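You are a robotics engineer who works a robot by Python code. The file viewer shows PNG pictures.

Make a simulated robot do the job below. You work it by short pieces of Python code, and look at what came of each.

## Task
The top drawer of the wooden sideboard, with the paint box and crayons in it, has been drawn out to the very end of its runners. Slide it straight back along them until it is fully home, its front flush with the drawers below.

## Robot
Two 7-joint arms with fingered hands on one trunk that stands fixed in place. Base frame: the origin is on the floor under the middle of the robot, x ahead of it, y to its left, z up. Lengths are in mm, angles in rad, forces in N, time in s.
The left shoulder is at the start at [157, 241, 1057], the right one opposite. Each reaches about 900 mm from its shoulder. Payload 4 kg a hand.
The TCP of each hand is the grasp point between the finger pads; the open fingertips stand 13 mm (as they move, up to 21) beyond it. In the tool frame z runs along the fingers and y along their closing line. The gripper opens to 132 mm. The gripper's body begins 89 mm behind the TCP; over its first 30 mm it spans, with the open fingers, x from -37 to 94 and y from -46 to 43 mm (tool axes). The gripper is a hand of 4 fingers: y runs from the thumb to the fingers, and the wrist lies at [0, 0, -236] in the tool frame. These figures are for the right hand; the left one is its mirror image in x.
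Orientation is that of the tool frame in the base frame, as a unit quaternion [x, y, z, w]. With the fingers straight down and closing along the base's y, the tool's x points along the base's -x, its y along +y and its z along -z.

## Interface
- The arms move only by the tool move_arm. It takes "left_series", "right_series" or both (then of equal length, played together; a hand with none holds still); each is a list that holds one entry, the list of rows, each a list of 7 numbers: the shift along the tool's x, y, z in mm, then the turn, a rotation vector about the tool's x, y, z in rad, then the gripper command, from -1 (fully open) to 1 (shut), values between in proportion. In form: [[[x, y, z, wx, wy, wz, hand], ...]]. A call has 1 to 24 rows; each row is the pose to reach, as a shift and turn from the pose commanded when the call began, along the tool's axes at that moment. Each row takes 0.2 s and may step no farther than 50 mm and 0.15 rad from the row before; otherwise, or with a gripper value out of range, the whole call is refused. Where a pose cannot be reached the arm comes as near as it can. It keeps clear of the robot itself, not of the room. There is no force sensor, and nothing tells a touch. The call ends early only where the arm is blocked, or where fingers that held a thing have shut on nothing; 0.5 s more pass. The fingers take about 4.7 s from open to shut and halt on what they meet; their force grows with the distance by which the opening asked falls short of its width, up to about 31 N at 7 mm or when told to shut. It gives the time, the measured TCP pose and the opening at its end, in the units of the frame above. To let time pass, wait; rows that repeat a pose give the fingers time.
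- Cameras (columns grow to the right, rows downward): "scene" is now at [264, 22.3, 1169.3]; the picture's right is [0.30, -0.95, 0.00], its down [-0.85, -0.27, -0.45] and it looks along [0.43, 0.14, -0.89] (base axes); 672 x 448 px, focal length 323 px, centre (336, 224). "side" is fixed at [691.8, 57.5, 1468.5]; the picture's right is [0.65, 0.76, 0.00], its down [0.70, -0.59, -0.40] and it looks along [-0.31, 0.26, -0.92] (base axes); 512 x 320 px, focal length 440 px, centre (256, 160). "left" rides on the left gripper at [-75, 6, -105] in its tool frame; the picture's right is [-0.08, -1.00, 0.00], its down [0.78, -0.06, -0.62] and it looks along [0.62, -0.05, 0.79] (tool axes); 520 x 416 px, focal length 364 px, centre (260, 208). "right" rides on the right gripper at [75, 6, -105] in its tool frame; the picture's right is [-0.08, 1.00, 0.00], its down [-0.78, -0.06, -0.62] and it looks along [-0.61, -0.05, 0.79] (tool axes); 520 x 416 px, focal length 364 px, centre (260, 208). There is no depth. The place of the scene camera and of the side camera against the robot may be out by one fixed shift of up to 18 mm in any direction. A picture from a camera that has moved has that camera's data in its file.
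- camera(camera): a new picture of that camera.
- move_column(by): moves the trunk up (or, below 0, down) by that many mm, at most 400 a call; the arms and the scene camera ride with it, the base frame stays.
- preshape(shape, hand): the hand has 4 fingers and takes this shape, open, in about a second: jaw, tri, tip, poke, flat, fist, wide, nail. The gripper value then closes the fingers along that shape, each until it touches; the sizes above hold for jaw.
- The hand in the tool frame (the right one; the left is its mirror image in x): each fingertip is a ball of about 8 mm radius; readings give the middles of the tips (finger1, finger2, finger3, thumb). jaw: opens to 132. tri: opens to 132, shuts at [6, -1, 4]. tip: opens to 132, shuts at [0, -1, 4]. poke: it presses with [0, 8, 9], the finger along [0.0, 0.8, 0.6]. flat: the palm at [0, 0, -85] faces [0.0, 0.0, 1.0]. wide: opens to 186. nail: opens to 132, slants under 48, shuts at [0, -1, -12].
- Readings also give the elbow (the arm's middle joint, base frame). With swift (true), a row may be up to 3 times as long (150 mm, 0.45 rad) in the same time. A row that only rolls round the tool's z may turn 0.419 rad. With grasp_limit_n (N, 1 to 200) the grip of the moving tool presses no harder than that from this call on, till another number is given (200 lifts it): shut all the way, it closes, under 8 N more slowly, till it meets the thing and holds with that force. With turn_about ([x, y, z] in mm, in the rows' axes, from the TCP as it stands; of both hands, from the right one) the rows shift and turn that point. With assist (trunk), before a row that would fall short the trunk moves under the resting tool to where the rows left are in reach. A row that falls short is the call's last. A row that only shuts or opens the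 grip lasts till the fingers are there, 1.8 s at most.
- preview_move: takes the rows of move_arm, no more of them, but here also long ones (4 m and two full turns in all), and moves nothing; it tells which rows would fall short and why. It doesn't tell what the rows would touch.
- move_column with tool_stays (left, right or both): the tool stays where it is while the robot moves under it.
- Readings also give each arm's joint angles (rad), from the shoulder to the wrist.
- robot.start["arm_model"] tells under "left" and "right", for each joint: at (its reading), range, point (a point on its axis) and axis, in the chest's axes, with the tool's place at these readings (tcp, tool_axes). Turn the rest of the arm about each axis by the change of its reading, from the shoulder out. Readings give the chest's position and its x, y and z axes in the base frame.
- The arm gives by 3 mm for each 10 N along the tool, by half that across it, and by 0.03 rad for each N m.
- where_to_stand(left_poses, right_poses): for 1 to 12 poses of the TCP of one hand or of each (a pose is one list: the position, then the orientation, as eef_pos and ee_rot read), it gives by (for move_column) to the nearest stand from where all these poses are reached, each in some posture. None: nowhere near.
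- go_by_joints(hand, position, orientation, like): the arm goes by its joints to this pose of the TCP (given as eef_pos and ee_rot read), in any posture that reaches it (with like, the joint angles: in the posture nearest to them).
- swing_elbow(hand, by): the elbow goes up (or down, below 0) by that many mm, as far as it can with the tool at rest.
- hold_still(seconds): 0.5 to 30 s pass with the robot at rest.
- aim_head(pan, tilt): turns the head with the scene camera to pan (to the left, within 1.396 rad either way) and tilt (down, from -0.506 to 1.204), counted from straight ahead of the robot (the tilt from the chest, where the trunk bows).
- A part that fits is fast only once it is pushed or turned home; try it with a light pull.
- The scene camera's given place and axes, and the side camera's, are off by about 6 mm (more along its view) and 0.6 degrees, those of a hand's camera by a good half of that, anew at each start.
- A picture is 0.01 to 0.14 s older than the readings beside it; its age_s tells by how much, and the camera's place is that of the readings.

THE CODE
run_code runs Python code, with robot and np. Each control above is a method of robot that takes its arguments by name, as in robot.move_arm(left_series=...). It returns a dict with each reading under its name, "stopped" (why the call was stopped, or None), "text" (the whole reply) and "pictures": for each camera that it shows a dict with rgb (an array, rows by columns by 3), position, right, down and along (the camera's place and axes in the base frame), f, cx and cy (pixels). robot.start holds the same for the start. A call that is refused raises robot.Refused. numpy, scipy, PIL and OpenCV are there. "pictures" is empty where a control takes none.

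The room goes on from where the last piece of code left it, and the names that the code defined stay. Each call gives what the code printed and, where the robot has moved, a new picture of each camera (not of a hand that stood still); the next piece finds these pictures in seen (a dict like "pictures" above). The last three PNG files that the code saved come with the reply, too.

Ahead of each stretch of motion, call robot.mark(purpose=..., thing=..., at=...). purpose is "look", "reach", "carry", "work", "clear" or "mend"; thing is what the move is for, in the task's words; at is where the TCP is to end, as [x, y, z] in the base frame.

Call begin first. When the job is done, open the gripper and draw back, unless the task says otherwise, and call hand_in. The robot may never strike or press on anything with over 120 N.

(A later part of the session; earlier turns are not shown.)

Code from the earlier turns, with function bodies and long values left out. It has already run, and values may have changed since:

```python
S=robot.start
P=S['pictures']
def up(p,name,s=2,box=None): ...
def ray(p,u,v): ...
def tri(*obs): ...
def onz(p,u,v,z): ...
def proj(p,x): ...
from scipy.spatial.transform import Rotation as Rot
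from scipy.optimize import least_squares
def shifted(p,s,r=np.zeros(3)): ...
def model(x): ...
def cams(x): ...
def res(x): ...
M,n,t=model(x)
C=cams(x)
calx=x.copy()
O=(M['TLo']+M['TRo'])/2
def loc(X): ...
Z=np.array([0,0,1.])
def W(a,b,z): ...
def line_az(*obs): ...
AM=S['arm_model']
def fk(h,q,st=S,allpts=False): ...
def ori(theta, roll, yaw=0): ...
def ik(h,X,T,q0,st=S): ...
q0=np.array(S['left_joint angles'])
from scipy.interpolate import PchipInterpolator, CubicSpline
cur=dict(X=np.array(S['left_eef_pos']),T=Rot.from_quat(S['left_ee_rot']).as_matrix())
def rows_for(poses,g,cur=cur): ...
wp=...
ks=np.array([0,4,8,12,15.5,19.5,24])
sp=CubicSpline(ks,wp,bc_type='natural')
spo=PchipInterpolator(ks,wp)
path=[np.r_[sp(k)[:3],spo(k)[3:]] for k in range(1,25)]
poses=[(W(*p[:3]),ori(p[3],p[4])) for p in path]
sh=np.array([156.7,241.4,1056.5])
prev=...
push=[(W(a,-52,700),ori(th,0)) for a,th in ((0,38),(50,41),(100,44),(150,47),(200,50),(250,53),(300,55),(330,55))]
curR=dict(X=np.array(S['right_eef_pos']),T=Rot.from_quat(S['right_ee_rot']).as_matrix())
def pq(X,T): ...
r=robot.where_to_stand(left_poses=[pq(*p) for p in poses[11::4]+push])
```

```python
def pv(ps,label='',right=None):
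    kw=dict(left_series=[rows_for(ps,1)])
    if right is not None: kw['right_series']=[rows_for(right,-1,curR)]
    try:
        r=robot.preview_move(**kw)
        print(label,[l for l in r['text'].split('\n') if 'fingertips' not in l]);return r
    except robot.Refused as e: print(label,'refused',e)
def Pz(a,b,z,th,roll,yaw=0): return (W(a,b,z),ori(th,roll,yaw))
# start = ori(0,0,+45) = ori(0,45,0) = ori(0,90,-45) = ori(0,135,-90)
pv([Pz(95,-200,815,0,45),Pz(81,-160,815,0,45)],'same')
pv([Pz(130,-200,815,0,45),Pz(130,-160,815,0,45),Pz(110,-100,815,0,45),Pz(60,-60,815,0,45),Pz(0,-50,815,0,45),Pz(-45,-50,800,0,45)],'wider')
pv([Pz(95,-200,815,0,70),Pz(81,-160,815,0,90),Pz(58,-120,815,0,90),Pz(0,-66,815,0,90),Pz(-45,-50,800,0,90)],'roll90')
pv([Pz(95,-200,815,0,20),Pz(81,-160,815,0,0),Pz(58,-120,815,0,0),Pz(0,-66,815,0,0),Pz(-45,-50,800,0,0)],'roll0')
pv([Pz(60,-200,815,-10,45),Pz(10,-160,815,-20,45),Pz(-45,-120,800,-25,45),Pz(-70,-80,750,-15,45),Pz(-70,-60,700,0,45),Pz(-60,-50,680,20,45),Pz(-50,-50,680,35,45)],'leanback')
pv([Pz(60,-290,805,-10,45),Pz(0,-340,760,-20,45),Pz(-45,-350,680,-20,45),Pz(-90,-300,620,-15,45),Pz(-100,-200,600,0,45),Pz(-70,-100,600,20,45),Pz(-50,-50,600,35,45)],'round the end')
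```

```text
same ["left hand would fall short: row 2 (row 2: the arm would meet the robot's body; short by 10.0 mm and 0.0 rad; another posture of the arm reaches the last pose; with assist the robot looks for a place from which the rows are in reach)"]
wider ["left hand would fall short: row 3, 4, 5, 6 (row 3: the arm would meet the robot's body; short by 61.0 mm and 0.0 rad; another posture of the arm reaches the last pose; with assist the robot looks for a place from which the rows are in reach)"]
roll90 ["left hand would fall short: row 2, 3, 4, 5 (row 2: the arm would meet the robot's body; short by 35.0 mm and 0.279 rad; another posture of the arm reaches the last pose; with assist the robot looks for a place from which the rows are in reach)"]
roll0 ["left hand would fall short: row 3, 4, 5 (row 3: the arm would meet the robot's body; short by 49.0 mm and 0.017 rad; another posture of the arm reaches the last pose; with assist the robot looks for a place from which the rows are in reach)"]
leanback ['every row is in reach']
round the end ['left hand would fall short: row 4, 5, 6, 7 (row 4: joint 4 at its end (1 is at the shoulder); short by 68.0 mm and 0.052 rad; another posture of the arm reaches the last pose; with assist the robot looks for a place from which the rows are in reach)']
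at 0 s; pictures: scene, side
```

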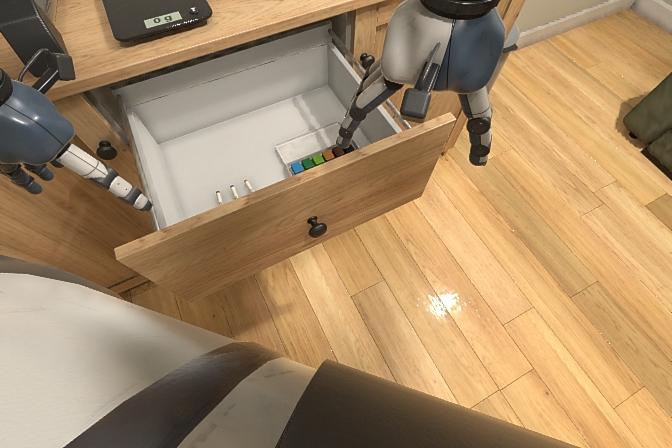

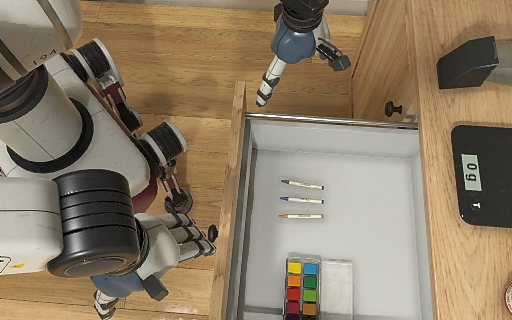

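```python
def mkpath(wp,ks):
    wp=np.array(wp,float);sp=CubicSpline(ks,wp,bc_type='natural');spo=PchipInterpolator(ks,wp)
    return [np.r_[sp(k)[:3],spo(k)[3:]] for k in range(1,int(ks[-1])+1)]
def show(path):
    prev=(cur['X'],cur['T'])
    for p in path:
        X,T=Pz(*p)
        print(np.round(p),round(np.linalg.norm(X-236*T[:,2]-sh)),round(np.linalg.norm(X-prev[0])),round(Rot.from_matrix(T@prev[1].T).magnitude(),3));prev=(X,T)
cands={}
for L in (10,16,24):
  for rollend in (0,45,90):
    wp=[[105.9,-261.6,797.6,0,45],[62,-205,818,-.45*L,45],[8,-150,820,-.9*L,45],[-42,-100,800,-.85*L,45],[-64,-66,752,-.1*L,45+(rollend-45)*.3],[-58,-52,714,18,45+(rollend-45)*.7],[-40,-50,700,36,rollend]]
    path=mkpath(wp,[0,4,8,12,16,20,24]);cands[L,rollend]=path
    ps=[Pz(*p) for p in path]
    pv(ps,f'{L} {rollend}')
    pv(ps[1::2]+[Pz(a,-50,700,th,rollend) for a,th in ((0,38),(50,41),(100,44),(150,47),(200,50),(250,53),(300,55),(330,55))],'   +push')
```

```text
10 0 ["left hand would fall short: row 6, 7, 8, 9, 10, 11, 12, 13, 14, 15, 16, 17, 18, 19, 20, 21, 22, 23, 24 (row 6: the arm would meet the robot's body; short by 19.0 mm and 0.017 rad; another posture of the arm reaches the last pose; with assist the robot looks for a place from which the rows are in reach)"]
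   +push ["left hand would fall short: row 3, 4, 5, 6, 7, 8, 9, 10, 11, 12, 13, 14, 15, 16, 17, 18 (row 3: the arm would meet the robot's body; short by 22.0 mm and 0.035 rad; another posture of the arm reaches the last pose; with assist the robot looks for a place from which the rows are in reach)"]
10 45 ["left hand would fall short: row 6, 7, 8, 9, 10, 11, 12, 13, 14, 15, 16, 17, 18, 19, 20, 21, 22, 23, 24 (row 6: the arm would meet the robot's body; short by 19.0 mm and 0.017 rad; another posture of the arm reaches the last pose; with assist the robot looks for a place from which the rows are in reach)"]
   +push ["left hand would fall short: row 3, 4, 5, 6, 7, 8, 9, 10, 11, 12, 13, 14, 15, 16, 17, 18, 19, 20 (row 3: the arm would meet the robot's body; short by 22.0 mm and 0.035 rad; another posture of the arm reaches the last pose; with assist the robot looks for a place from which the rows are in reach)"]
10 90 ["left hand would fall short: row 6, 7, 8, 9, 10, 11, 12, 13, 14, 15, 16, 17, 18, 19, 20, 21, 22, 23, 24 (row 6: the arm would meet the robot's body; short by 19.0 mm and 0.017 rad; another posture of the arm reaches the last pose; with assist the robot looks for a place from which the rows are in reach)"]
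   +push ["left hand would fall short: row 3, 4, 5, 6, 7, 8, 9, 10, 11, 12, 13, 14, 15, 16, 17, 18, 19, 20 (row 3: the arm would meet the robot's body; short by 22.0 mm and 0.035 rad; another posture of the arm reaches the last pose; with assist the robot looks for a place from which the rows are in reach)"]
16 0 ["left hand would fall short: row 7, 8, 9, 10, 11, 12, 13, 14, 15, 16, 17, 18, 19, 20, 21, 22, 23, 24 (row 7: the arm would meet the robot's body; short by 6.0 mm and 0.017 rad; another posture of the arm reaches the last pose; with assist the robot looks for a place from which the rows are in reach)"]
   +push ["left hand would fall short: row 4, 5, 6, 7, 8, 9, 10, 11, 12, 13, 14, 15, 16, 17 (row 4: the arm would meet the robot's body; short by 34.0 mm and 0.035 rad; another posture of the arm reaches the last pose; with assist the robot looks for a place from which the rows are in reach)"]
16 45 ["left hand would fall short: row 7, 8, 9, 10, 11, 12, 13, 14, 15, 16, 17, 18, 19, 20, 21, 22, 23, 24 (row 7: the arm would meet the robot's body; short by 6.0 mm and 0.017 rad; another posture of the arm reaches the last pose; with assist the robot looks for a place from which the rows are in reach)"]
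   +push ["left hand would fall short: row 4, 5, 6, 7, 8, 9, 10, 11, 12, 13, 14, 15, 16, 17, 18, 19, 20 (row 4: the arm would meet the robot's body; short by 34.0 mm and 0.035 rad; another posture of the arm reaches the last pose; with assist the robot looks for a place from which the rows are in reach)"]
16 90 ["left hand would fall short: row 7, 8, 9, 10, 11, 12, 13, 14, 15, 16, 17, 18, 19, 20, 21, 22, 23, 24 (row 7: the arm would meet the robot's body; short by 6.0 mm and 0.017 rad; another posture of the arm reaches the last pose; with assist the robot looks for a place from which the rows are in reach)"]
   +push ["left hand would fall short: row 4, 5, 6, 7, 8, 9, 10, 11, 12, 13, 14, 15, 16, 17, 18, 19, 20 (row 4: the arm would meet the robot's body; short by 34.0 mm and 0.035 rad; another posture of the arm reaches the last pose; with assist the robot looks for a place from which the rows are in reach)"]
24 0 ["left hand would fall short: row 11, 12, 13, 14, 15, 16, 17, 18, 19, 20, 21, 22, 23, 24 (row 11: the arm would meet the robot's body; short by 15.0 mm and 0.0 rad; another posture of the arm reaches the last pose; with assist the robot looks for a place from which the rows are in reach)"]
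   +push ["left hand would fall short: row 6, 7, 8, 9, 10, 11, 12, 13, 14, 15, 16, 17, 18, 19 (row 6: the arm would meet the robot's body; short by 12.0 mm and 0.0 rad; another posture of the arm reaches the last pose; with assist the robot looks for a place from which the rows are in reach)"]
24 45 ["left hand would fall short: row 11, 12, 13, 14, 15, 16, 17, 18, 19, 20, 21, 22, 23, 24 (row 11: the arm would meet the robot's body; short by 15.0 mm and 0.0 rad; another posture of the arm reaches the last pose; with assist the robot looks for a place from which the rows are in reach)"]
   +push ["left hand would fall short: row 6, 7, 8, 9, 10, 11, 12, 13, 14, 15, 16, 17, 18 (row 6: the arm would meet the robot's body; short by 12.0 mm and 0.0 rad; another posture of the arm reaches the last pose; with assist the robot looks for a place from which the rows are in reach)"]
24 90 ["left hand would fall short: row 11, 12, 13, 14, 15, 16, 17, 18, 19, 20, 21, 22, 23, 24 (row 11: the arm would meet the robot's body; short by 15.0 mm and 0.0 rad; another posture of the arm reaches the last pose; with assist the robot looks for a place from which the rows are in reach)"]
   +push ["left hand would fall short: row 6, 7, 8, 9, 10, 11, 12, 13, 14, 15, 16, 17, 18, 19, 20 (row 6: the arm would meet the robot's body; short by 12.0 mm and 0.0 rad; another posture of the arm reaches the last pose; with assist the robot looks for a place from which the rows are in reach)"]
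at 0 s; pictures: scene, side
```

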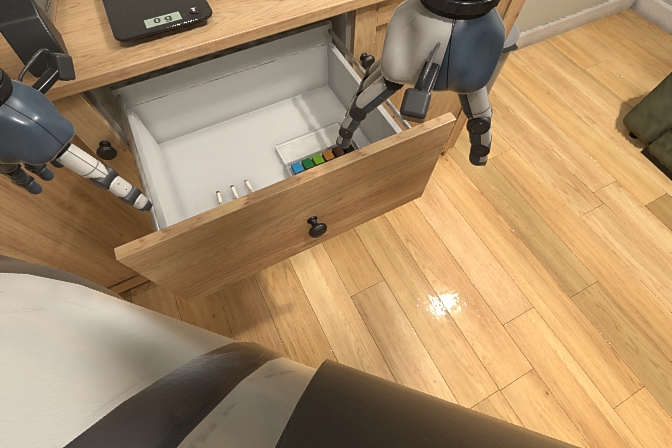

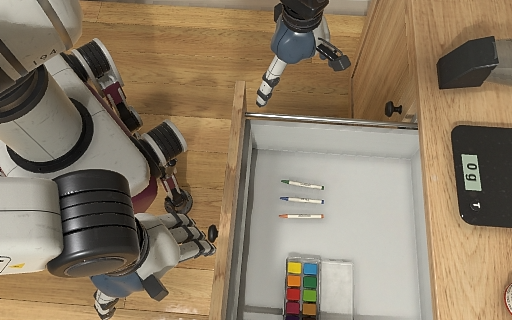

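```python
def sim(ps,q=q0,h='left',sub=1,st=S):
    out=[]
    for X,T in ps:
        q,e=ik(h,X,T,q,st);out.append((q,e,fk(h,q,st,allpts=True)[2]))
    return out
for key,last in (((10,0),7),((16,0),8),((24,0),24)):
    print(key)
    for i,(q,e,pts) in enumerate(sim([Pz(*p) for p in cands[key][:last]])):
        print(i+1,np.round(q,2),round(e,1),np.round(pts[3]),np.round(pts[5]))
print('orig')
for i,(q,e,pts) in enumerate(sim(poses[:7])): print(i+1,np.round(q,2),round(e,1),np.round(pts[3]),np.round(pts[5]))
print('leanback')
lb=[Pz(60,-200,815,-10,45),Pz(10,-160,815,-20,45),Pz(-45,-120,800,-25,45),Pz(-70,-80,750,-15,45),Pz(-70,-60,700,0,45),Pz(-60,-50,680,20,45),Pz(-50,-50,680,35,45)]
for i,(q,e,pts) in enumerate(sim(lb)): print(i+1,np.round(q,2),round(e,1),np.round(pts[3]),np.round(pts[5]))
```

```text
(10, 0)
1 [ 2.94 -0.05 -0.66  2.44  1.11 -0.46 -0.04] 0.0 [ 379.  244. 1320.] [ 396.  395. 1040.]
2 [ 2.95 -0.11 -0.64  2.45  1.09 -0.51  0.02] 0.0 [ 378.  221. 1320.] [ 402.  380. 1045.]
3 [ 2.95 -0.18 -0.62  2.46  1.09 -0.57  0.08] 0.0 [ 377.  196. 1318.] [ 407.  366. 1050.]
4 [ 2.95 -0.25 -0.6   2.46  1.1  -0.63  0.12] 0.0 [ 375.  172. 1314.] [ 412.  351. 1054.]
5 [ 2.95 -0.32 -0.58  2.47  1.1  -0.69  0.17] 0.0 [ 372.  149. 1310.] [ 417.  336. 1055.]
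6 [ 2.95 -0.38 -0.55  2.47  1.12 -0.74  0.21] 0.0 [ 368.  129. 1304.] [ 421.  321. 1056.]
7 [ 2.95 -0.38 -0.5   2.46  1.11 -0.75  0.26] 7.1 [ 369.  127. 1303.] [ 427.  311. 1050.]
(16, 0)
1 [ 2.93 -0.05 -0.67  2.43  1.09 -0.48 -0.03] 0.0 [ 381.  242. 1318.] [ 398.  397. 1040.]
2 [ 2.93 -0.12 -0.66  2.43  1.06 -0.55  0.05] 0.0 [ 382.  219. 1316.] [ 406.  384. 1045.]
3 [ 2.93 -0.18 -0.64  2.43  1.04 -0.61  0.12] 0.0 [ 381.  198. 1314.] [ 413.  372. 1049.]
4 [ 2.93 -0.23 -0.61  2.43  1.02 -0.67  0.18] 0.0 [ 379.  180. 1313.] [ 420.  359. 1052.]
5 [ 2.94 -0.27 -0.58  2.42  1.01 -0.72  0.24] 0.0 [ 377.  165. 1310.] [ 427.  346. 1054.]
6 [ 2.94 -0.31 -0.55  2.42  1.   -0.77  0.3 ] 0.0 [ 375.  152. 1308.] [ 434.  333. 1053.]
7 [ 2.94 -0.34 -0.51  2.41  1.   -0.81  0.34] 0.0 [ 372.  140. 1305.] [ 439.  319. 1051.]
8 [ 2.95 -0.38 -0.46  2.42  1.03 -0.83  0.37] 1.1 [ 369.  126. 1302.] [ 442.  303. 1048.]
(24, 0)
1 [ 2.92 -0.06 -0.68  2.42  1.07 -0.51 -0.01] 0.0 [ 385.  240. 1315.] [ 401.  399. 1040.]
2 [ 2.91 -0.12 -0.67  2.41  1.03 -0.6   0.08] 0.0 [ 387.  218. 1311.] [ 411.  390. 1045.]
3 [ 2.9  -0.18 -0.66  2.4   0.99 -0.68  0.15] 0.0 [ 388.  199. 1308.] [ 421.  379. 1048.]
4 [ 2.9  -0.22 -0.64  2.38  0.96 -0.75  0.22] 0.0 [ 388.  183. 1305.] [ 430.  369. 1050.]
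5 [ 2.89 -0.26 -0.61  2.37  0.94 -0.82  0.28] 0.0 [ 389.  172. 1302.] [ 440.  359. 1050.]
6 [ 2.88 -0.28 -0.59  2.34  0.92 -0.88  0.34] 0.0 [ 390.  163. 1298.] [ 450.  350. 1047.]
7 [ 2.87 -0.3  -0.55  2.33  0.92 -0.93  0.38] 0.0 [ 391.  155. 1294.] [ 458.  338. 1043.]
8 [ 2.88 -0.33 -0.5   2.34  0.94 -0.95  0.41] 0.0 [ 388.  144. 1293.] [ 461.  322. 1040.]
9 [ 2.9  -0.37 -0.45  2.35  0.98 -0.94  0.44] 0.0 [ 381.  129. 1292.] [ 460.  302. 1037.]
10 [ 2.92 -0.38 -0.38  2.37  1.   -0.91  0.48] 0.0 [ 375.  124. 1296.] [ 460.  283. 1034.]
11 [ 2.94 -0.38 -0.3   2.38  1.02 -0.86  0.53] 0.0 [ 370.  122. 1299.] [ 459.  265. 1029.]
12 [ 2.95 -0.38 -0.23  2.38  1.05 -0.81  0.56] 0.1 [ 369.  120. 1299.] [ 458.  248. 1021.]
13 [ 2.95 -0.38 -0.15  2.39  1.1  -0.73  0.55] 2.0 [ 369.  118. 1298.] [ 454.  230. 1012.]
14 [ 2.95 -0.38 -0.06  2.41  1.18 -0.58  0.48] 5.9 [ 369.  115. 1297.] [ 444.  207. 1002.]
15 [ 2.95 -0.14  0.18  2.44  0.78 -0.18  0.86] 0.1 [ 380.  187. 1313.] [428. 179. 999.]
16 [ 2.92 -0.19  0.25  2.46  0.78 -0.04  0.86] 0.0 [ 385.  171. 1305.] [415. 157. 988.]
17 [ 2.89 -0.24  0.31  2.46  0.78  0.08  0.87] 0.0 [ 389.  150. 1294.] [404. 139. 976.]
18 [ 2.87 -0.33  0.35  2.46  0.78  0.18  0.87] 0.0 [ 388.  122. 1282.] [392. 121. 964.]
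19 [ 2.83 -0.38  0.39  2.45  0.91  0.29  0.74] 0.0 [ 389.  103. 1269.] [381. 106. 951.]
20 [ 2.77 -0.38  0.45  2.44  1.05  0.44  0.57] 0.0 [ 401.  101. 1255.] [370.  93. 939.]
21 [ 2.71 -0.38  0.48  2.42  1.12  0.59  0.47] 0.0 [ 412.  101. 1240.] [361.  82. 927.]
22 [ 2.65 -0.38  0.51  2.41  1.17  0.73  0.39] 0.0 [ 422.  100. 1224.] [352.  73. 915.]
23 [ 2.59 -0.38  0.54  2.39  1.2   0.87  0.33] 0.0 [ 432.   99. 1207.] [345.  65. 903.]
24 [ 2.52 -0.38  0.55  2.37  1.23  0.99  0.28] 0.0 [ 441.   99. 1190.] [338.  58. 891.]
orig
1 [ 2.94 -0.04 -0.67  2.42  1.11 -0.45 -0.05] 0.0 [ 380.  247. 1319.] [ 399.  398. 1040.]
2 [ 2.94 -0.1  -0.65  2.42  1.1  -0.49  0.01] 0.0 [ 380.  227. 1319.] [ 409.  387. 1045.]
3 [ 2.94 -0.15 -0.62  2.41  1.1  -0.52  0.07] 0.0 [ 379.  206. 1318.] [ 418.  374. 1050.]
4 [ 2.95 -0.21 -0.59  2.41  1.1  -0.56  0.13] 0.0 [ 376.  185. 1316.] [ 427.  359. 1054.]
5 [ 2.95 -0.29 -0.56  2.4   1.12 -0.6   0.19] 0.0 [ 373.  159. 1311.] [ 436.  340. 1057.]
6 [ 2.95 -0.37 -0.53  2.4   1.15 -0.65  0.24] 0.0 [ 369.  131. 1304.] [ 444.  319. 1059.]
7 [ 2.95 -0.38 -0.47  2.37  1.14 -0.64  0.31] 9.4 [ 369.  126. 1303.] [ 455.  305. 1053.]
leanback
1 [ 2.91 -0.22 -0.61  2.39  0.98 -0.72  0.23] 0.0 [ 386.  182. 1307.] [ 430.  362. 1048.]
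2 [ 2.89 -0.3  -0.5   2.37  0.95 -0.89  0.38] 0.0 [ 388.  153. 1297.] [ 451.  326. 1037.]
3 [ 2.88 -0.38 -0.33  2.38  1.05 -0.91  0.47] 0.0 [ 384.  124. 1287.] [ 454.  272. 1014.]
4 [ 2.87 -0.38 -0.02  2.41  1.31 -0.54  0.48] 0.0 [ 385.  114. 1281.] [437. 199. 978.]
5 [ 2.76 -0.38  0.21  2.4   2.5  -0.17 -0.52] 0.1 [ 406.  108. 1253.] [408. 142. 936.]
6 [ 2.75 -0.38  0.14  2.37  2.84 -0.18 -0.9 ] 82.8 [ 410.  110. 1249.] [423. 154. 934.]
7 [ 2.77 -0.38  0.05  2.4   2.84 -0.27 -0.97] 146.3 [ 408.  112. 1254.] [424. 181. 944.]
at 0 s; pictures: none, as the robot has not moved
```

```python
import time
m=AM['left'];AX=[np.array(a)/np.linalg.norm(a) for a in m['axis']];PT=np.array(m['point']);AT=np.array(m['at'])
KK=[np.array([[0,-a[2],a[1]],[a[2],0,-a[0]],[-a[1],a[0],0]]) for a in AX]
Cx=np.array(S['chest axes']).T;cp=np.array(S['chest position'])
def fkb(Q):
    N=len(Q);R=np.tile(np.eye(3),(N,1,1));p=np.zeros((N,3))
    for i in range(7):
        d=(Q[:,i]-AT[i])[:,None,None];Ri=np.eye(3)+np.sin(d)*KK[i]+(1-np.cos(d))*(KK[i]@KK[i])
        p=p+np.einsum('nij,nj->ni',R,PT[i]-Ri@PT[i]);R=R@Ri
    return cp+(R@np.array(m['tcp'])+p)@Cx.T,Cx@R@np.array(m['tool_axes']).T
LM=np.c_[n,t,Z]
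N=24
fr=np.clip(1-(np.arange(N+1)-2)/23.5,0,1)   # share of opening left
def handpts(f):
    yf=8+66*f;yt=-10-66*f;zt=5+8*4*f*(1-f)
    return np.array([[-23,yf,zt],[23,yf,zt],[0,yt,zt],[-23,36+32*f,-35],[23,36+32*f,-35],[0,-36-32*f,-35],[-80,6,-105],[0,0,-115]]),np.array([9,9,9,12,12,12,22,55])
HP=np.array([handpts(f)[0] for f in fr]);HR=handpts(0)[1]
RP=np.array([[506,98,870],[553,98,870],[506,90,910],[553,90,910],[530,24,990],[455,28,980]]);RR=np.array([10,10,12,12,55,22])
def clear(X,T):
    Wp=X[:,None,:]+np.einsum('nij,nkj->nki',T,HP);L=(Wp-O)@LM
    da=np.abs(L[...,0]-8.5)-8.5;dz=L[...,2]-778
    sdf=np.hypot(np.maximum(da,0),np.maximum(dz,0))+np.minimum(np.maximum(da,dz),0)-HR
    dr=np.linalg.norm(Wp[:,:,None,:]-RP,axis=-1)-HR[:,None]-RR
    return sdf,dr.min(-1)
def opt(end,init):
    Xe,Te=Pz(*end)
    def f(v):
        Q=np.vstack([q0,v.reshape(N,7)]);X,T=fkb(Q);sdf,dr=clear(X,T)
        Qp=np.vstack([q0,Q,Q[-1]]);Xp=np.vstack([X[0],X,X[-1]])
        return np.r_[(np.diff(Q,axis=0)*60).ravel(),(np.diff(Qp,2,axis=0)*150).ravel(),(np.diff(X,axis=0)*.5).ravel(),(np.diff(Xp,2,axis=0)*.7).ravel(),
          3*np.maximum(24-sdf,0).ravel(),2*np.maximum(42-dr,0).ravel(),
          800*np.maximum(Q[1:,0]-2.92,0),800*np.maximum(-.17-Q[1:,1],0),800*np.maximum(Q[1:,3]-2.45,0),10*(X[-1]-Xe),1000*(T[-1]-Te).ravel()]
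    r=least_squares(f,init.ravel(),max_nfev=80);Q=np.vstack([q0,r.x.reshape(N,7)]);return Q,r.cost
init=np.array([s[0] for s in sim([Pz(*p) for p in cands[24,0]])])
sols={}
for rollend in (0,45):
    t0=time.time();Q,c=opt((-40,-50,700,36,rollend),init);X,T=fkb(Q);sdf,dr=clear(X,T)
    T=Rot.from_matrix(T).as_matrix()
    print(rollend,c,time.time()-t0)
    for i in range(N+1): print(i,np.round(Q[i],2),loc(X[i]),np.round(T[i][:,2]@LM,2),round(sdf[i].min()),round(dr[i].min()),round(Rot.from_matrix(T[i]@T[max(i-1,0)].T).magnitude(),3))
    ps=list(zip(X[1:],T[1:]));sols[rollend]=ps
    pv(ps,'arc')
    pv(ps[1::2]+[Pz(a,-50,700,th,rollend) for a,th in ((0,38),(50,41),(100,44),(150,47),(200,50),(250,53),(300,55),(330,55))],'   +push')
```

```text
0 3451.7417074447153 1.738065242767334
0 [ 2.94  0.02 -0.68  2.43  1.13 -0.41 -0.11] [ 104.8 -261.9  797.4] [-0. -0. -1.] 28 250 0.0
1 [ 2.92 -0.01 -0.7   2.43  1.11 -0.48 -0.11] [  99.2 -256.9  798.7] [-0.03  0.01 -1.  ] 24 244 0.043
2 [ 2.92 -0.03 -0.72  2.42  1.08 -0.57 -0.12] [  88.4 -248.   804.8] [-0.08  0.05 -1.  ] 24 234 0.07
3 [ 2.92 -0.06 -0.73  2.42  1.05 -0.67 -0.14] [  73.2 -237.4  812.1] [-0.15  0.09 -0.99] 31 223 0.089
4 [ 2.92 -0.09 -0.74  2.42  1.01 -0.78 -0.15] [  55.6 -226.1  820.3] [-0.22  0.12 -0.97] 44 212 0.1
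5 [ 2.92 -0.11 -0.73  2.42  0.97 -0.88 -0.17] [  36.7 -214.6  829.1] [-0.3   0.15 -0.94] 52 202 0.106
6 [ 2.92 -0.13 -0.72  2.42  0.93 -0.97 -0.19] [  17.3 -203.2  837.8] [-0.38  0.17 -0.91] 35 195 0.108
7 [ 2.92 -0.15 -0.69  2.42  0.9  -1.04 -0.21] [  -2.3 -192.1  845.6] [-0.45  0.18 -0.87] 24 188 0.106
8 [ 2.92 -0.16 -0.65  2.42  0.87 -1.1  -0.22] [ -21.7 -181.2  851. ] [-0.52  0.17 -0.84] 24 168 0.101
9 [ 2.92 -0.17 -0.58  2.42  0.86 -1.11 -0.23] [ -40.8 -170.7  851.5] [-0.57  0.16 -0.8 ] 23 145 0.091
10 [ 2.92 -0.17 -0.49  2.43  0.86 -1.07 -0.23] [ -58.7 -160.7  843.8] [-0.61  0.12 -0.79] 24 121 0.08
11 [ 2.92 -0.17 -0.38  2.43  0.86 -0.99 -0.21] [ -73.3 -151.   830.4] [-0.61  0.07 -0.79] 33 98 0.075
12 [ 2.91 -0.17 -0.27  2.44  0.88 -0.88 -0.19] [ -85.3 -141.2  813.7] [-0.58  0.02 -0.81] 26 76 0.078
13 [ 2.9  -0.16 -0.15  2.45  0.9  -0.75 -0.17] [ -94.3 -131.2  795.1] [-0.53 -0.02 -0.85] 24 58 0.083
14 [ 2.88 -0.16 -0.05  2.45  0.93 -0.59 -0.14] [ -98.2 -121.   774.9] [-0.46 -0.05 -0.89] 24 47 0.092
15 [ 2.85 -0.16  0.06  2.45  0.96 -0.42 -0.1 ] [ -97.6 -110.4  754.8] [-0.37 -0.06 -0.93] 25 42 0.105
16 [ 2.82 -0.15  0.15  2.45  0.99 -0.23 -0.07] [-94.2 -99.3 736.8] [-0.26 -0.07 -0.96] 24 42 0.115
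17 [ 2.78 -0.15  0.25  2.45  1.03 -0.02 -0.03] [-89.5 -88.8 721.8] [-0.14 -0.06 -0.99] 24 46 0.123
18 [ 2.73 -0.15  0.34  2.45  1.07  0.19  0.01] [-83.9 -79.8 710.5] [-0.01 -0.05 -1.  ] 24 53 0.128
19 [ 2.68 -0.15  0.43  2.45  1.1   0.41  0.05] [-77.6 -72.5 703. ] [ 0.12 -0.04 -0.99] 24 60 0.13
20 [ 2.61 -0.16  0.5   2.44  1.13  0.63  0.08] [-70.9 -66.3 698.8] [ 0.24 -0.03 -0.97] 24 66 0.128
21 [ 2.54 -0.16  0.56  2.43  1.15  0.84  0.11] [-64.2 -60.9 697. ] [ 0.36 -0.02 -0.93] 24 71 0.121
22 [ 2.47 -0.17  0.61  2.41  1.17  1.02  0.14] [-57.4 -56.2 697.2] [ 0.46 -0.01 -0.89] 25 74 0.11
23 [ 2.41 -0.17  0.64  2.39  1.19  1.17  0.16] [-50.2 -52.4 698.4] [ 0.53 -0.   -0.84] 23 76 0.093
24 [ 2.37 -0.17  0.64  2.37  1.19  1.25  0.17] [-41.8 -50.  700. ] [ 0.59 -0.   -0.81] 19 74 0.066
arc ['every row is in reach']
   +push ['every row is in reach']
45 4636.973888116216 2.9927563667297363
0 [ 2.94  0.02 -0.68  2.43  1.13 -0.41 -0.11] [ 104.8 -261.9  797.4] [-0. -0. -1.] 28 250 0.0
1 [ 2.92 -0.01 -0.69  2.43  1.11 -0.47 -0.05] [  97.8 -257.9  797.6] [-0.03  0.01 -1.  ] 24 243 0.047
2 [ 2.92 -0.04 -0.71  2.43  1.09 -0.55  0.04] [  86.5 -250.4  802.2] [-0.08  0.03 -1.  ] 24 231 0.085
3 [ 2.92 -0.07 -0.72  2.43  1.05 -0.64  0.16] [  72.2 -241.4  809. ] [-0.14  0.06 -0.99] 28 218 0.107
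4 [ 2.92 -0.1  -0.73  2.44  1.02 -0.74  0.29] [  56.3 -231.6  817. ] [-0.2   0.1  -0.98] 36 203 0.12
5 [ 2.92 -0.12 -0.73  2.44  0.99 -0.83  0.42] [  39.5 -221.4  825.5] [-0.27  0.12 -0.96] 29 189 0.127
6 [ 2.92 -0.15 -0.73  2.44  0.96 -0.92  0.56] [  22.2 -210.9  833.6] [-0.33  0.15 -0.93] 29 175 0.127
7 [ 2.92 -0.16 -0.71  2.44  0.93 -0.98  0.69] [   4.6 -200.1  839.9] [-0.4   0.16 -0.9 ] 24 163 0.121
8 [ 2.92 -0.17 -0.67  2.45  0.92 -1.03  0.81] [ -13.2 -188.7  842.5] [-0.46  0.17 -0.87] 23 153 0.105
9 [ 2.92 -0.17 -0.6   2.45  0.92 -1.02  0.91] [ -29.8 -176.   838.6] [-0.5   0.16 -0.85] 23 143 0.073
10 [ 2.92 -0.16 -0.5   2.45  0.94 -0.98  0.99] [ -42.8 -162.6  828.2] [-0.52  0.14 -0.84] 26 130 0.036
11 [ 2.91 -0.15 -0.4   2.45  0.96 -0.9   1.04] [ -54.1 -148.7  814.4] [-0.52  0.11 -0.85] 31 117 0.029
12 [ 2.9  -0.14 -0.28  2.45  0.99 -0.79  1.09] [ -64.1 -134.7  798.8] [-0.5   0.08 -0.86] 28 108 0.045
13 [ 2.89 -0.14 -0.17  2.45  1.02 -0.66  1.11] [ -72.6 -121.   782.7] [-0.45  0.05 -0.89] 24 103 0.066
14 [ 2.88 -0.13 -0.05  2.45  1.05 -0.51  1.13] [ -78.5 -108.   766.8] [-0.39  0.03 -0.92] 24 86 0.09
15 [ 2.86 -0.13  0.06  2.45  1.08 -0.34  1.13] [-80.4 -96.2 751.6] [-0.3   0.   -0.95] 24 73 0.117
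16 [ 2.84 -0.13  0.17  2.45  1.1  -0.15  1.12] [-80.3 -85.8 738. ] [-0.2  -0.02 -0.98] 24 63 0.132
17 [ 2.8  -0.13  0.28  2.45  1.12  0.05  1.11] [-79.1 -77.1 726.4] [-0.08 -0.03 -1.  ] 24 59 0.14
18 [ 2.75 -0.14  0.38  2.45  1.14  0.26  1.08] [-77.4 -70.7 716.7] [ 0.04 -0.04 -1.  ] 24 59 0.143
19 [ 2.69 -0.14  0.46  2.45  1.15  0.47  1.06] [-75.6 -66.4 708.8] [ 0.15 -0.04 -0.99] 26 49 0.138
20 [ 2.61 -0.15  0.54  2.44  1.16  0.67  1.03] [-73.7 -63.1 702.8] [ 0.26 -0.03 -0.97] 28 43 0.13
21 [ 2.53 -0.16  0.59  2.43  1.17  0.86  1.01] [-71.  -60.1 698.7] [ 0.36 -0.02 -0.93] 30 42 0.119
22 [ 2.46 -0.17  0.63  2.41  1.18  1.04  0.99] [-66.5 -56.9 696.8] [ 0.44 -0.01 -0.9 ] 28 42 0.106
23 [ 2.4  -0.17  0.65  2.39  1.18  1.17  0.97] [-58.2 -53.6 697. ] [ 0.52  0.   -0.85] 22 41 0.092
24 [ 2.37 -0.17  0.64  2.37  1.19  1.26  0.96] [-42.3 -50.2 699.8] [ 0.59  0.   -0.81] 9 35 0.081
arc ['every row is in reach']
   +push ['every row is in reach']
at 0 s; pictures: scene, side
```

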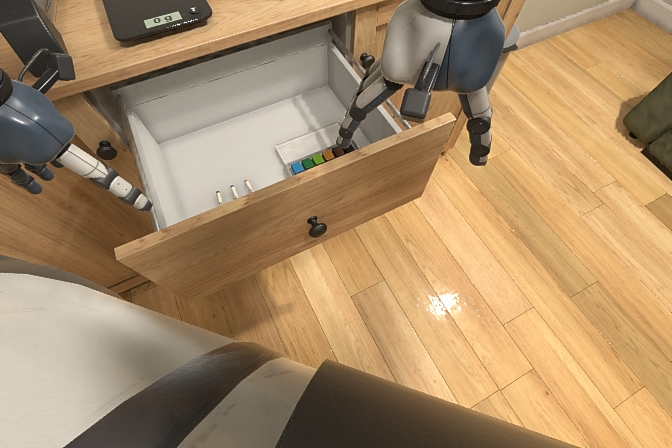

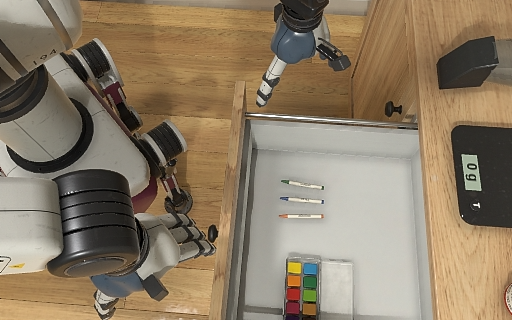

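```python
ps=sols[0]
X=np.array([cur['X']]+[p[0] for p in ps]);T=np.array([cur['T']]+[p[1] for p in ps])
HP0=HP.copy()
for d,T_ in ((0,14),(0,20),(0,23.5),(2,23.5),(2,30)):
    HP=np.array([handpts(f)[0] for f in np.clip(1-(np.arange(N+1)-d)/T_,0,1)])
    sdf,dr=clear(X,T);print(d,T_,np.round(sdf.min(1)).astype(int),round(dr.min()))
HP=HP0
```

```text
0 14 [29 26 23 26 36 41 28 28 33 39 48 44 39 38 39 38 37 35 34 33 31 30 29 26 21] 42
0 20 [29 25 23 28 39 46 31 24 27 28 34 38 31 29 30 30 31 31 31 31 31 30 29 26 21] 42
0 23.5 [29 25 23 28 40 48 32 24 25 25 29 36 28 26 26 27 27 27 27 27 27 27 27 26 21] 42
2 23.5 [29 24 24 31 44 52 35 24 24 23 24 33 26 24 24 25 24 24 24 24 24 24 25 23 19] 42
2 30 [29 24 24 32 45 54 37 25 23 21 19 27 23 20 20 21 20 20 19 19 19 19 16 11  5] 42
at 0 s; pictures: none, as the robot has not moved
```

```python
def upd(r):
    cur['X']=np.array(r['left_eef_pos']);cur['T']=Rot.from_quat(r['left_ee_rot']).as_matrix()
    print(r['text']);print('stopped',r['stopped']);print('TCP',loc(cur['X']),'z',np.round(cur['T'][:,2]@LM,3),'tips',[loc(cur['X']+cur['T']@np.array(f)).tolist() for f in r['left_fingertips']])
robot.mark(purpose='reach',thing='front of the top drawer',at=[float(v) for v in np.round(ps[-1][0])])
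r1=robot.move_arm(left_series=[rows_for(ps,1)]);upd(r1)
```

```text
time: 5.3
left_eef_pos: [433.8, 152.7, 699.5]
left_ee_rot: [0.365, 0.879, 0.284, 0.119]
left_gripper_width: 0.0
left_shape: jaw
left_fingertips: [[-23.7, 3.3, 6.3], [0.5, 5.5, 6.2], [22.8, 4.4, 6.4], [0.0, -10.8, 4.4]]
left_joint angles: [2.403, -0.223, 0.616, 2.37, 1.196, 1.192, 0.206]
left_elbow: [473.0, 145.4, 1162.5]
right_eef_pos: [530.4, 23.6, 874.7]
right_ee_rot: [0.0, 1.0, 0.0, 0.0]
right_gripper_width: 131.7
right_shape: jaw
right_fingertips: [[23.8, 74.2, 5.1], [0.1, 73.6, 5.2], [-23.1, 73.5, 5.5], [0.0, -74.9, 4.8]]
right_joint angles: [2.827, -0.047, 0.808, 1.789, -0.653, -0.876, -0.44]
right_elbow: [404.2, -201.2, 1293.4]
left joints allow a turn about the tool's z of: [0.175, -3.142]
trunk travel left (down, up): [-77.0, 275.0]
chest position: [139.2, 0.1, 1066.0]
chest axes: [[0.9089, 0.0, -0.4171], [0.0, 1.0, 0.0], [0.4171, 0.0, 0.9089]]
head pan, tilt: [0.305, 1.101]
stopped None
TCP [-43.8 -49.4 699.5] z [ 0.586  0.002 -0.81 ] tips [[-37.4, -25.7, 696.4], [-35.7, -49.9, 697.7], [-36.4, -72.2, 696.8], [-50.0, -49.4, 689.6]]
at 5 s; pictures: scene, left, side
```

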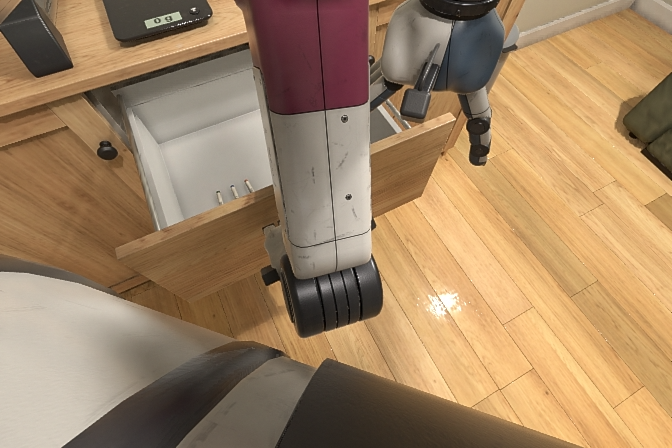

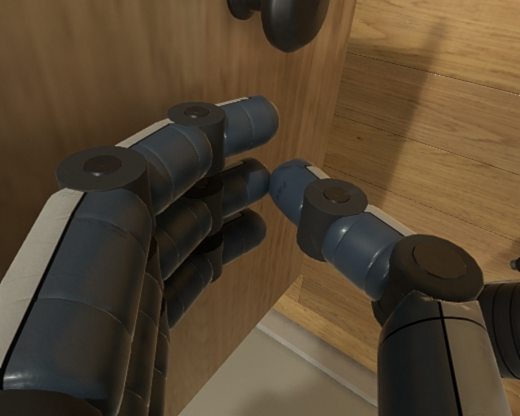

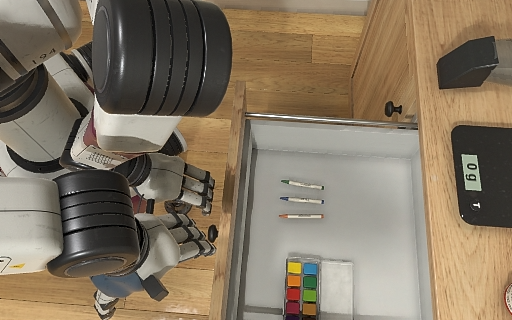

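```python
L1=seen['left'];seen1=dict(seen)
def toolpt(u,v,xp):
    o_,d=ray(L1,u,v);o_=cur['T'].T@(o_-cur['X']);d=cur['T'].T@d;return o_+d*(xp-o_[0])/d[0]
pip,dip=toolpt(100,166,-34),toolpt(195,112,-33)
print(pip,dip,toolpt(56,172,-34),toolpt(167,116,-33),toolpt(256,120,-23.7))
rp=np.linalg.norm(toolpt(56,172,-34)-pip);rd=np.linalg.norm(toolpt(167,116,-33)-dip)
for th in (36,40,45,50,55,60,65):
    c,s=np.cos(np.radians(th)),np.sin(np.radians(th))
    print(th,'tip',round(5*c+6.3*s+8,1),'dip',round(dip[1]*c+dip[2]*s+rd,1),'pip',round(pip[1]*c+pip[2]*s+rp,1),'pip h',round(pip[1]*s-pip[2]*c+rp))
print('knob pred',proj(L1,M['K']),proj(L1,W(0,0,662)))
def pushposes(a0,a1,N,z0=699.5,z1=700):
    # gentle start and stop
    v=np.minimum(1,np.minimum((np.arange(N)+1)/7,(N-np.arange(N))/5));s=np.cumsum(v)/v.sum()
    out=[]
    for si in s:
        a=a0+(a1-a0)*si;th=np.interp(a,[-44,-15,40,150,280],[36,43,50,57,60])
        out.append((a,-50,z0+(z1-z0)*si,th,0))
    return out
pp=pushposes(-43.8,305,24);print(np.round(pp)[:,[0,3]].T)
pv([Pz(*p) for p in pp],'push')
pv([Pz(*p) for p in pp[1::2]]+[Pz(330,-50,700,60,0),Pz(220,-60,730,55,0)],'push+back')
```

```text
[-34.     34.536 -45.311] [-33.     20.859 -15.465] [-34.     41.393 -48.259] [-33.     27.281 -19.065] [-23.7     4.61    2.902]
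36 tip 15.7 dip 15.1 pip 8.8 pip h 64
40 tip 15.9 dip 13.4 pip 4.8 pip h 64
45 tip 16.0 dip 11.2 pip -0.2 pip h 64
50 tip 16.0 dip 8.9 pip -5.0 pip h 63
55 tip 16.0 dip 6.7 pip -9.8 pip h 62
60 tip 16.0 dip 4.4 pip -14.5 pip h 60
65 tip 15.8 dip 2.2 pip -19.0 pip h 58
knob pred [290.647   8.503] [238.839  -2.194]
[[-41. -36. -28. -18.  -4.  11.  30.  48.  66.  85. 103. 121. 140. 158. 176. 195. 213. 232. 250. 268. 283. 294. 301. 305.]
 [ 37.  38.  40.  42.  44.  46.  49.  51.  52.  53.  54.  55.  56.  57.  58.  58.  58.  59.  59.  60.  60.  60.  60.  60.]]
push ['every row is in reach']
push+back ['every row is in reach']
at 5 s; pictures: scene, side
```

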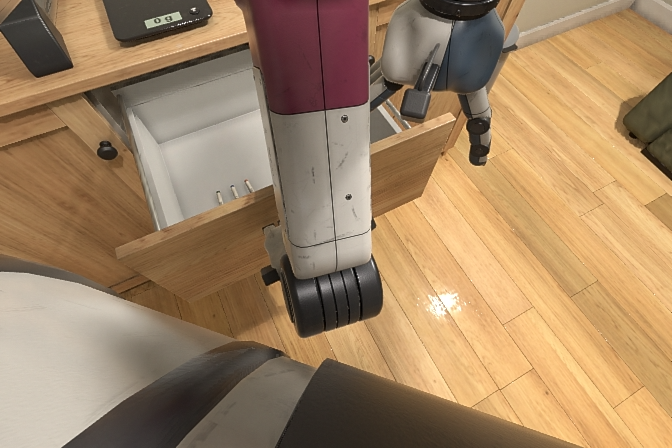

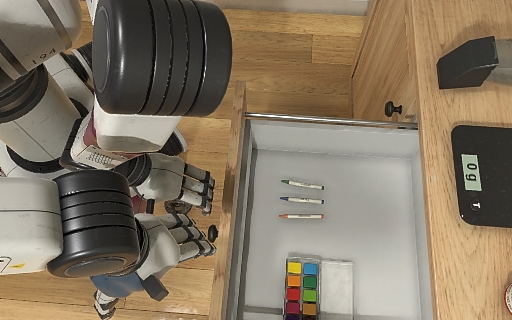

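```python
cmd=dict(X=ps[-1][0].copy(),T=ps[-1][1].copy())
def go(plist):
    pz=[Pz(*p) for p in plist]
    r=robot.move_arm(left_series=[rows_for(pz,1,cmd)])
    cmd['X'],cmd['T']=pz[-1];upd(r);return r
robot.mark(purpose='work',thing='top drawer',at=[float(v) for v in np.round(W(322,-50,700))])
r2=go([(-38,-50,700,38,0),(-29,-50,700,41,0),(-21,-50,700,44,0),(-14,-50,700,46,0),(-6,-50,700,47,0),(2,-50,700,48,0)])
```

```text
time: 7.1
left_eef_pos: [460.8, 181.9, 700.3]
left_ee_rot: [0.352, 0.841, 0.379, 0.156]
left_gripper_width: 0.0
left_shape: jaw
left_fingertips: [[-22.7, 1.5, 4.4], [-0.1, 2.5, 5.5], [23.2, 2.2, 3.4], [-0.6, -11.9, 3.5]]
left_joint angles: [2.253, -0.166, 0.595, 2.304, 1.155, 1.506, 0.173]
left_elbow: [487.7, 170.6, 1113.4]
right_eef_pos: [528.9, 21.7, 873.5]
right_ee_rot: [0.0, 1.0, 0.0, 0.001]
right_gripper_width: 131.7
right_shape: jaw
right_fingertips: [[23.8, 74.2, 5.1], [0.1, 73.6, 5.2], [-23.1, 73.5, 5.5], [0.0, -74.9, 4.8]]
right_joint angles: [2.833, -0.045, 0.81, 1.791, -0.651, -0.878, -0.44]
right_elbow: [400.1, -202.7, 1294.4]
left joints allow a turn about the tool's z of: [0.698, -3.142]
trunk travel left (down, up): [-77.0, 275.0]
chest position: [138.3, -0.6, 1065.7]
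chest axes: [[0.9082, 0.0003, -0.4185], [0.0, 1.0, 0.0007], [0.4185, -0.0006, 0.9082]]
head pan, tilt: [0.305, 1.101]
stopped None
TCP [ -4.  -51.  700.3] z [ 0.748 -0.    -0.664] tips [[0.2, -28.3, 698.4], [1.7, -50.9, 698.5], [0.0, -74.2, 699.8], [-9.3, -50.5, 689.1]]
at 7 s; pictures: scene, left, side
```

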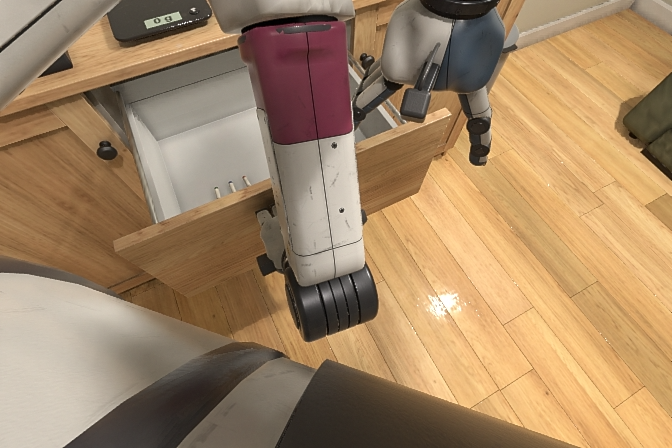

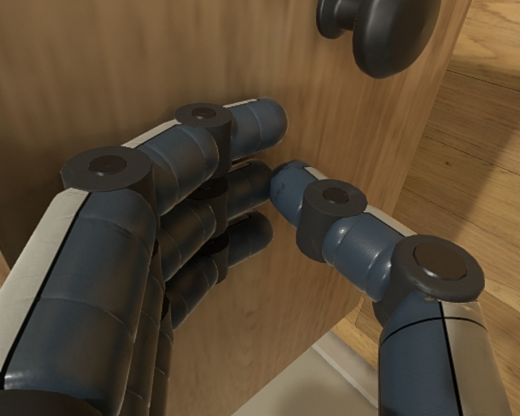

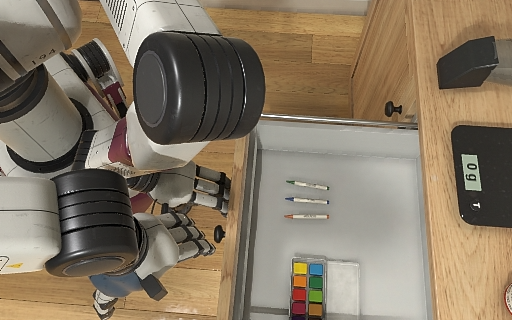

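```python
seen2=dict(seen)
Np=20
v=np.minimum(1,np.minimum((np.arange(Np)+1)/3,(Np-np.arange(Np))/4));s=np.cumsum(v)/v.sum()
pl=[(2+303*si,-50,700,float(np.interp(2+303*si,[2,280],[48,60])),0) for si in s]
r3=go(pl)
```

```text
time: 11.6
left_eef_pos: [675.3, 396.3, 698.4]
left_ee_rot: [0.334, 0.801, 0.46, 0.188]
left_gripper_width: 4.8
left_shape: jaw
left_fingertips: [[-23.8, -1.7, 3.1], [0.3, 1.3, 2.3], [22.8, -0.8, 2.2], [-0.1, -13.0, 1.9]]
left_joint angles: [2.314, 0.15, 0.094, 1.857, 0.735, 1.11, -0.141]
left_elbow: [490.7, 289.4, 1132.1]
right_eef_pos: [529.0, 21.9, 873.5]
right_ee_rot: [0.0, 1.0, 0.0, 0.001]
right_gripper_width: 131.7
right_shape: jaw
right_fingertips: [[23.8, 74.2, 5.1], [0.1, 73.6, 5.2], [-23.1, 73.5, 5.5], [0.0, -74.9, 4.8]]
right_joint angles: [2.833, -0.045, 0.81, 1.791, -0.651, -0.878, -0.44]
right_elbow: [404.8, -201.9, 1294.7]
left joints allow a turn about the tool's z of: [1.396, -4.712]
trunk travel left (down, up): [-77.0, 275.0]
chest position: [138.6, -0.4, 1065.5]
chest axes: [[0.9079, 0.0002, -0.4191], [0.0, 1.0, 0.0005], [0.4191, -0.0004, 0.9079]]
head pan, tilt: [0.305, 1.101]
stopped None
TCP [299.2 -51.4 698.4] z [ 0.862 -0.003 -0.506] tips [[301.1, -27.7, 695.2], [301.9, -51.7, 698.4], [300.7, -74.2, 696.7], [294.3, -51.4, 686.2]]
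at 12 s; pictures: scene, left, side
```

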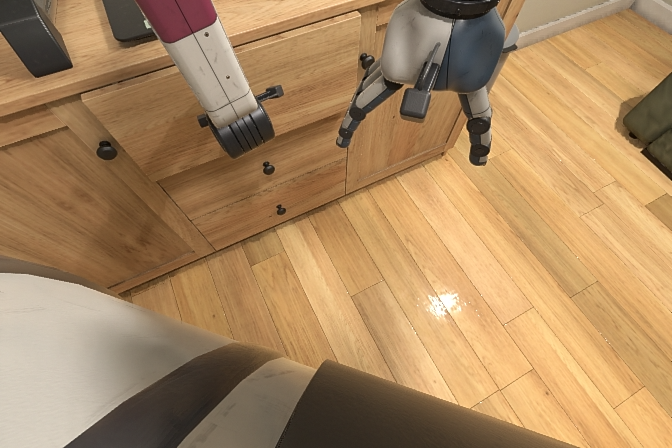

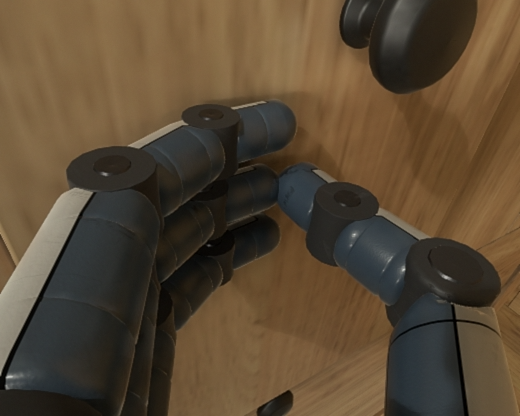

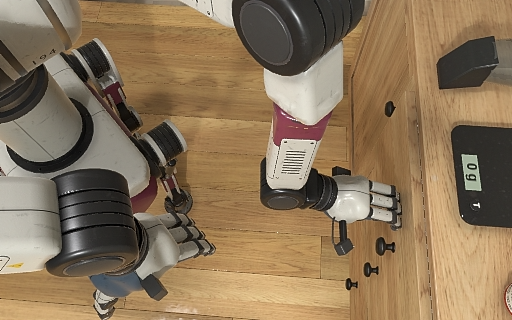

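```python
seen3=dict(seen)
up(seen['scene'],'scene.png',4,(60,0,400,260))
up(seen['side'],'side.png',8,(320,200,460,320))
up(seen['side'],'side2.png',6,(340,30,460,200))
def cal(p,k):
    i=['scene','side','right','left'].index(k);e=calx[12+6*i:18+6*i]
    return shifted(p,e[:3]+(calx[9:12] if i<2 else 0),e[3:])
c3s,c3d=cal(seen['scene'],'scene'),cal(seen['side'],'side')
for a in (310,336):
    print(a,{k:np.round((proj(c3s,M[k]+a*n)-[60,0])*4).tolist() for k in ('TLo','TRo','BLo','BRo')},np.round((proj(c3d,M['K']+a*n)-[320,200])*8))
```

```text
310 {'TLo': [90.0, 398.0], 'TRo': [1203.0, 55.0], 'BLo': [373.0, 720.0], 'BRo': [1178.0, 420.0]} [495. 370.]
336 {'TLo': [81.0, 358.0], 'TRo': [1178.0, 27.0], 'BLo': [363.0, 687.0], 'BRo': [1159.0, 394.0]} [610. 378.]
at 12 s; pictures: scene.png, side.png, side2.png
```

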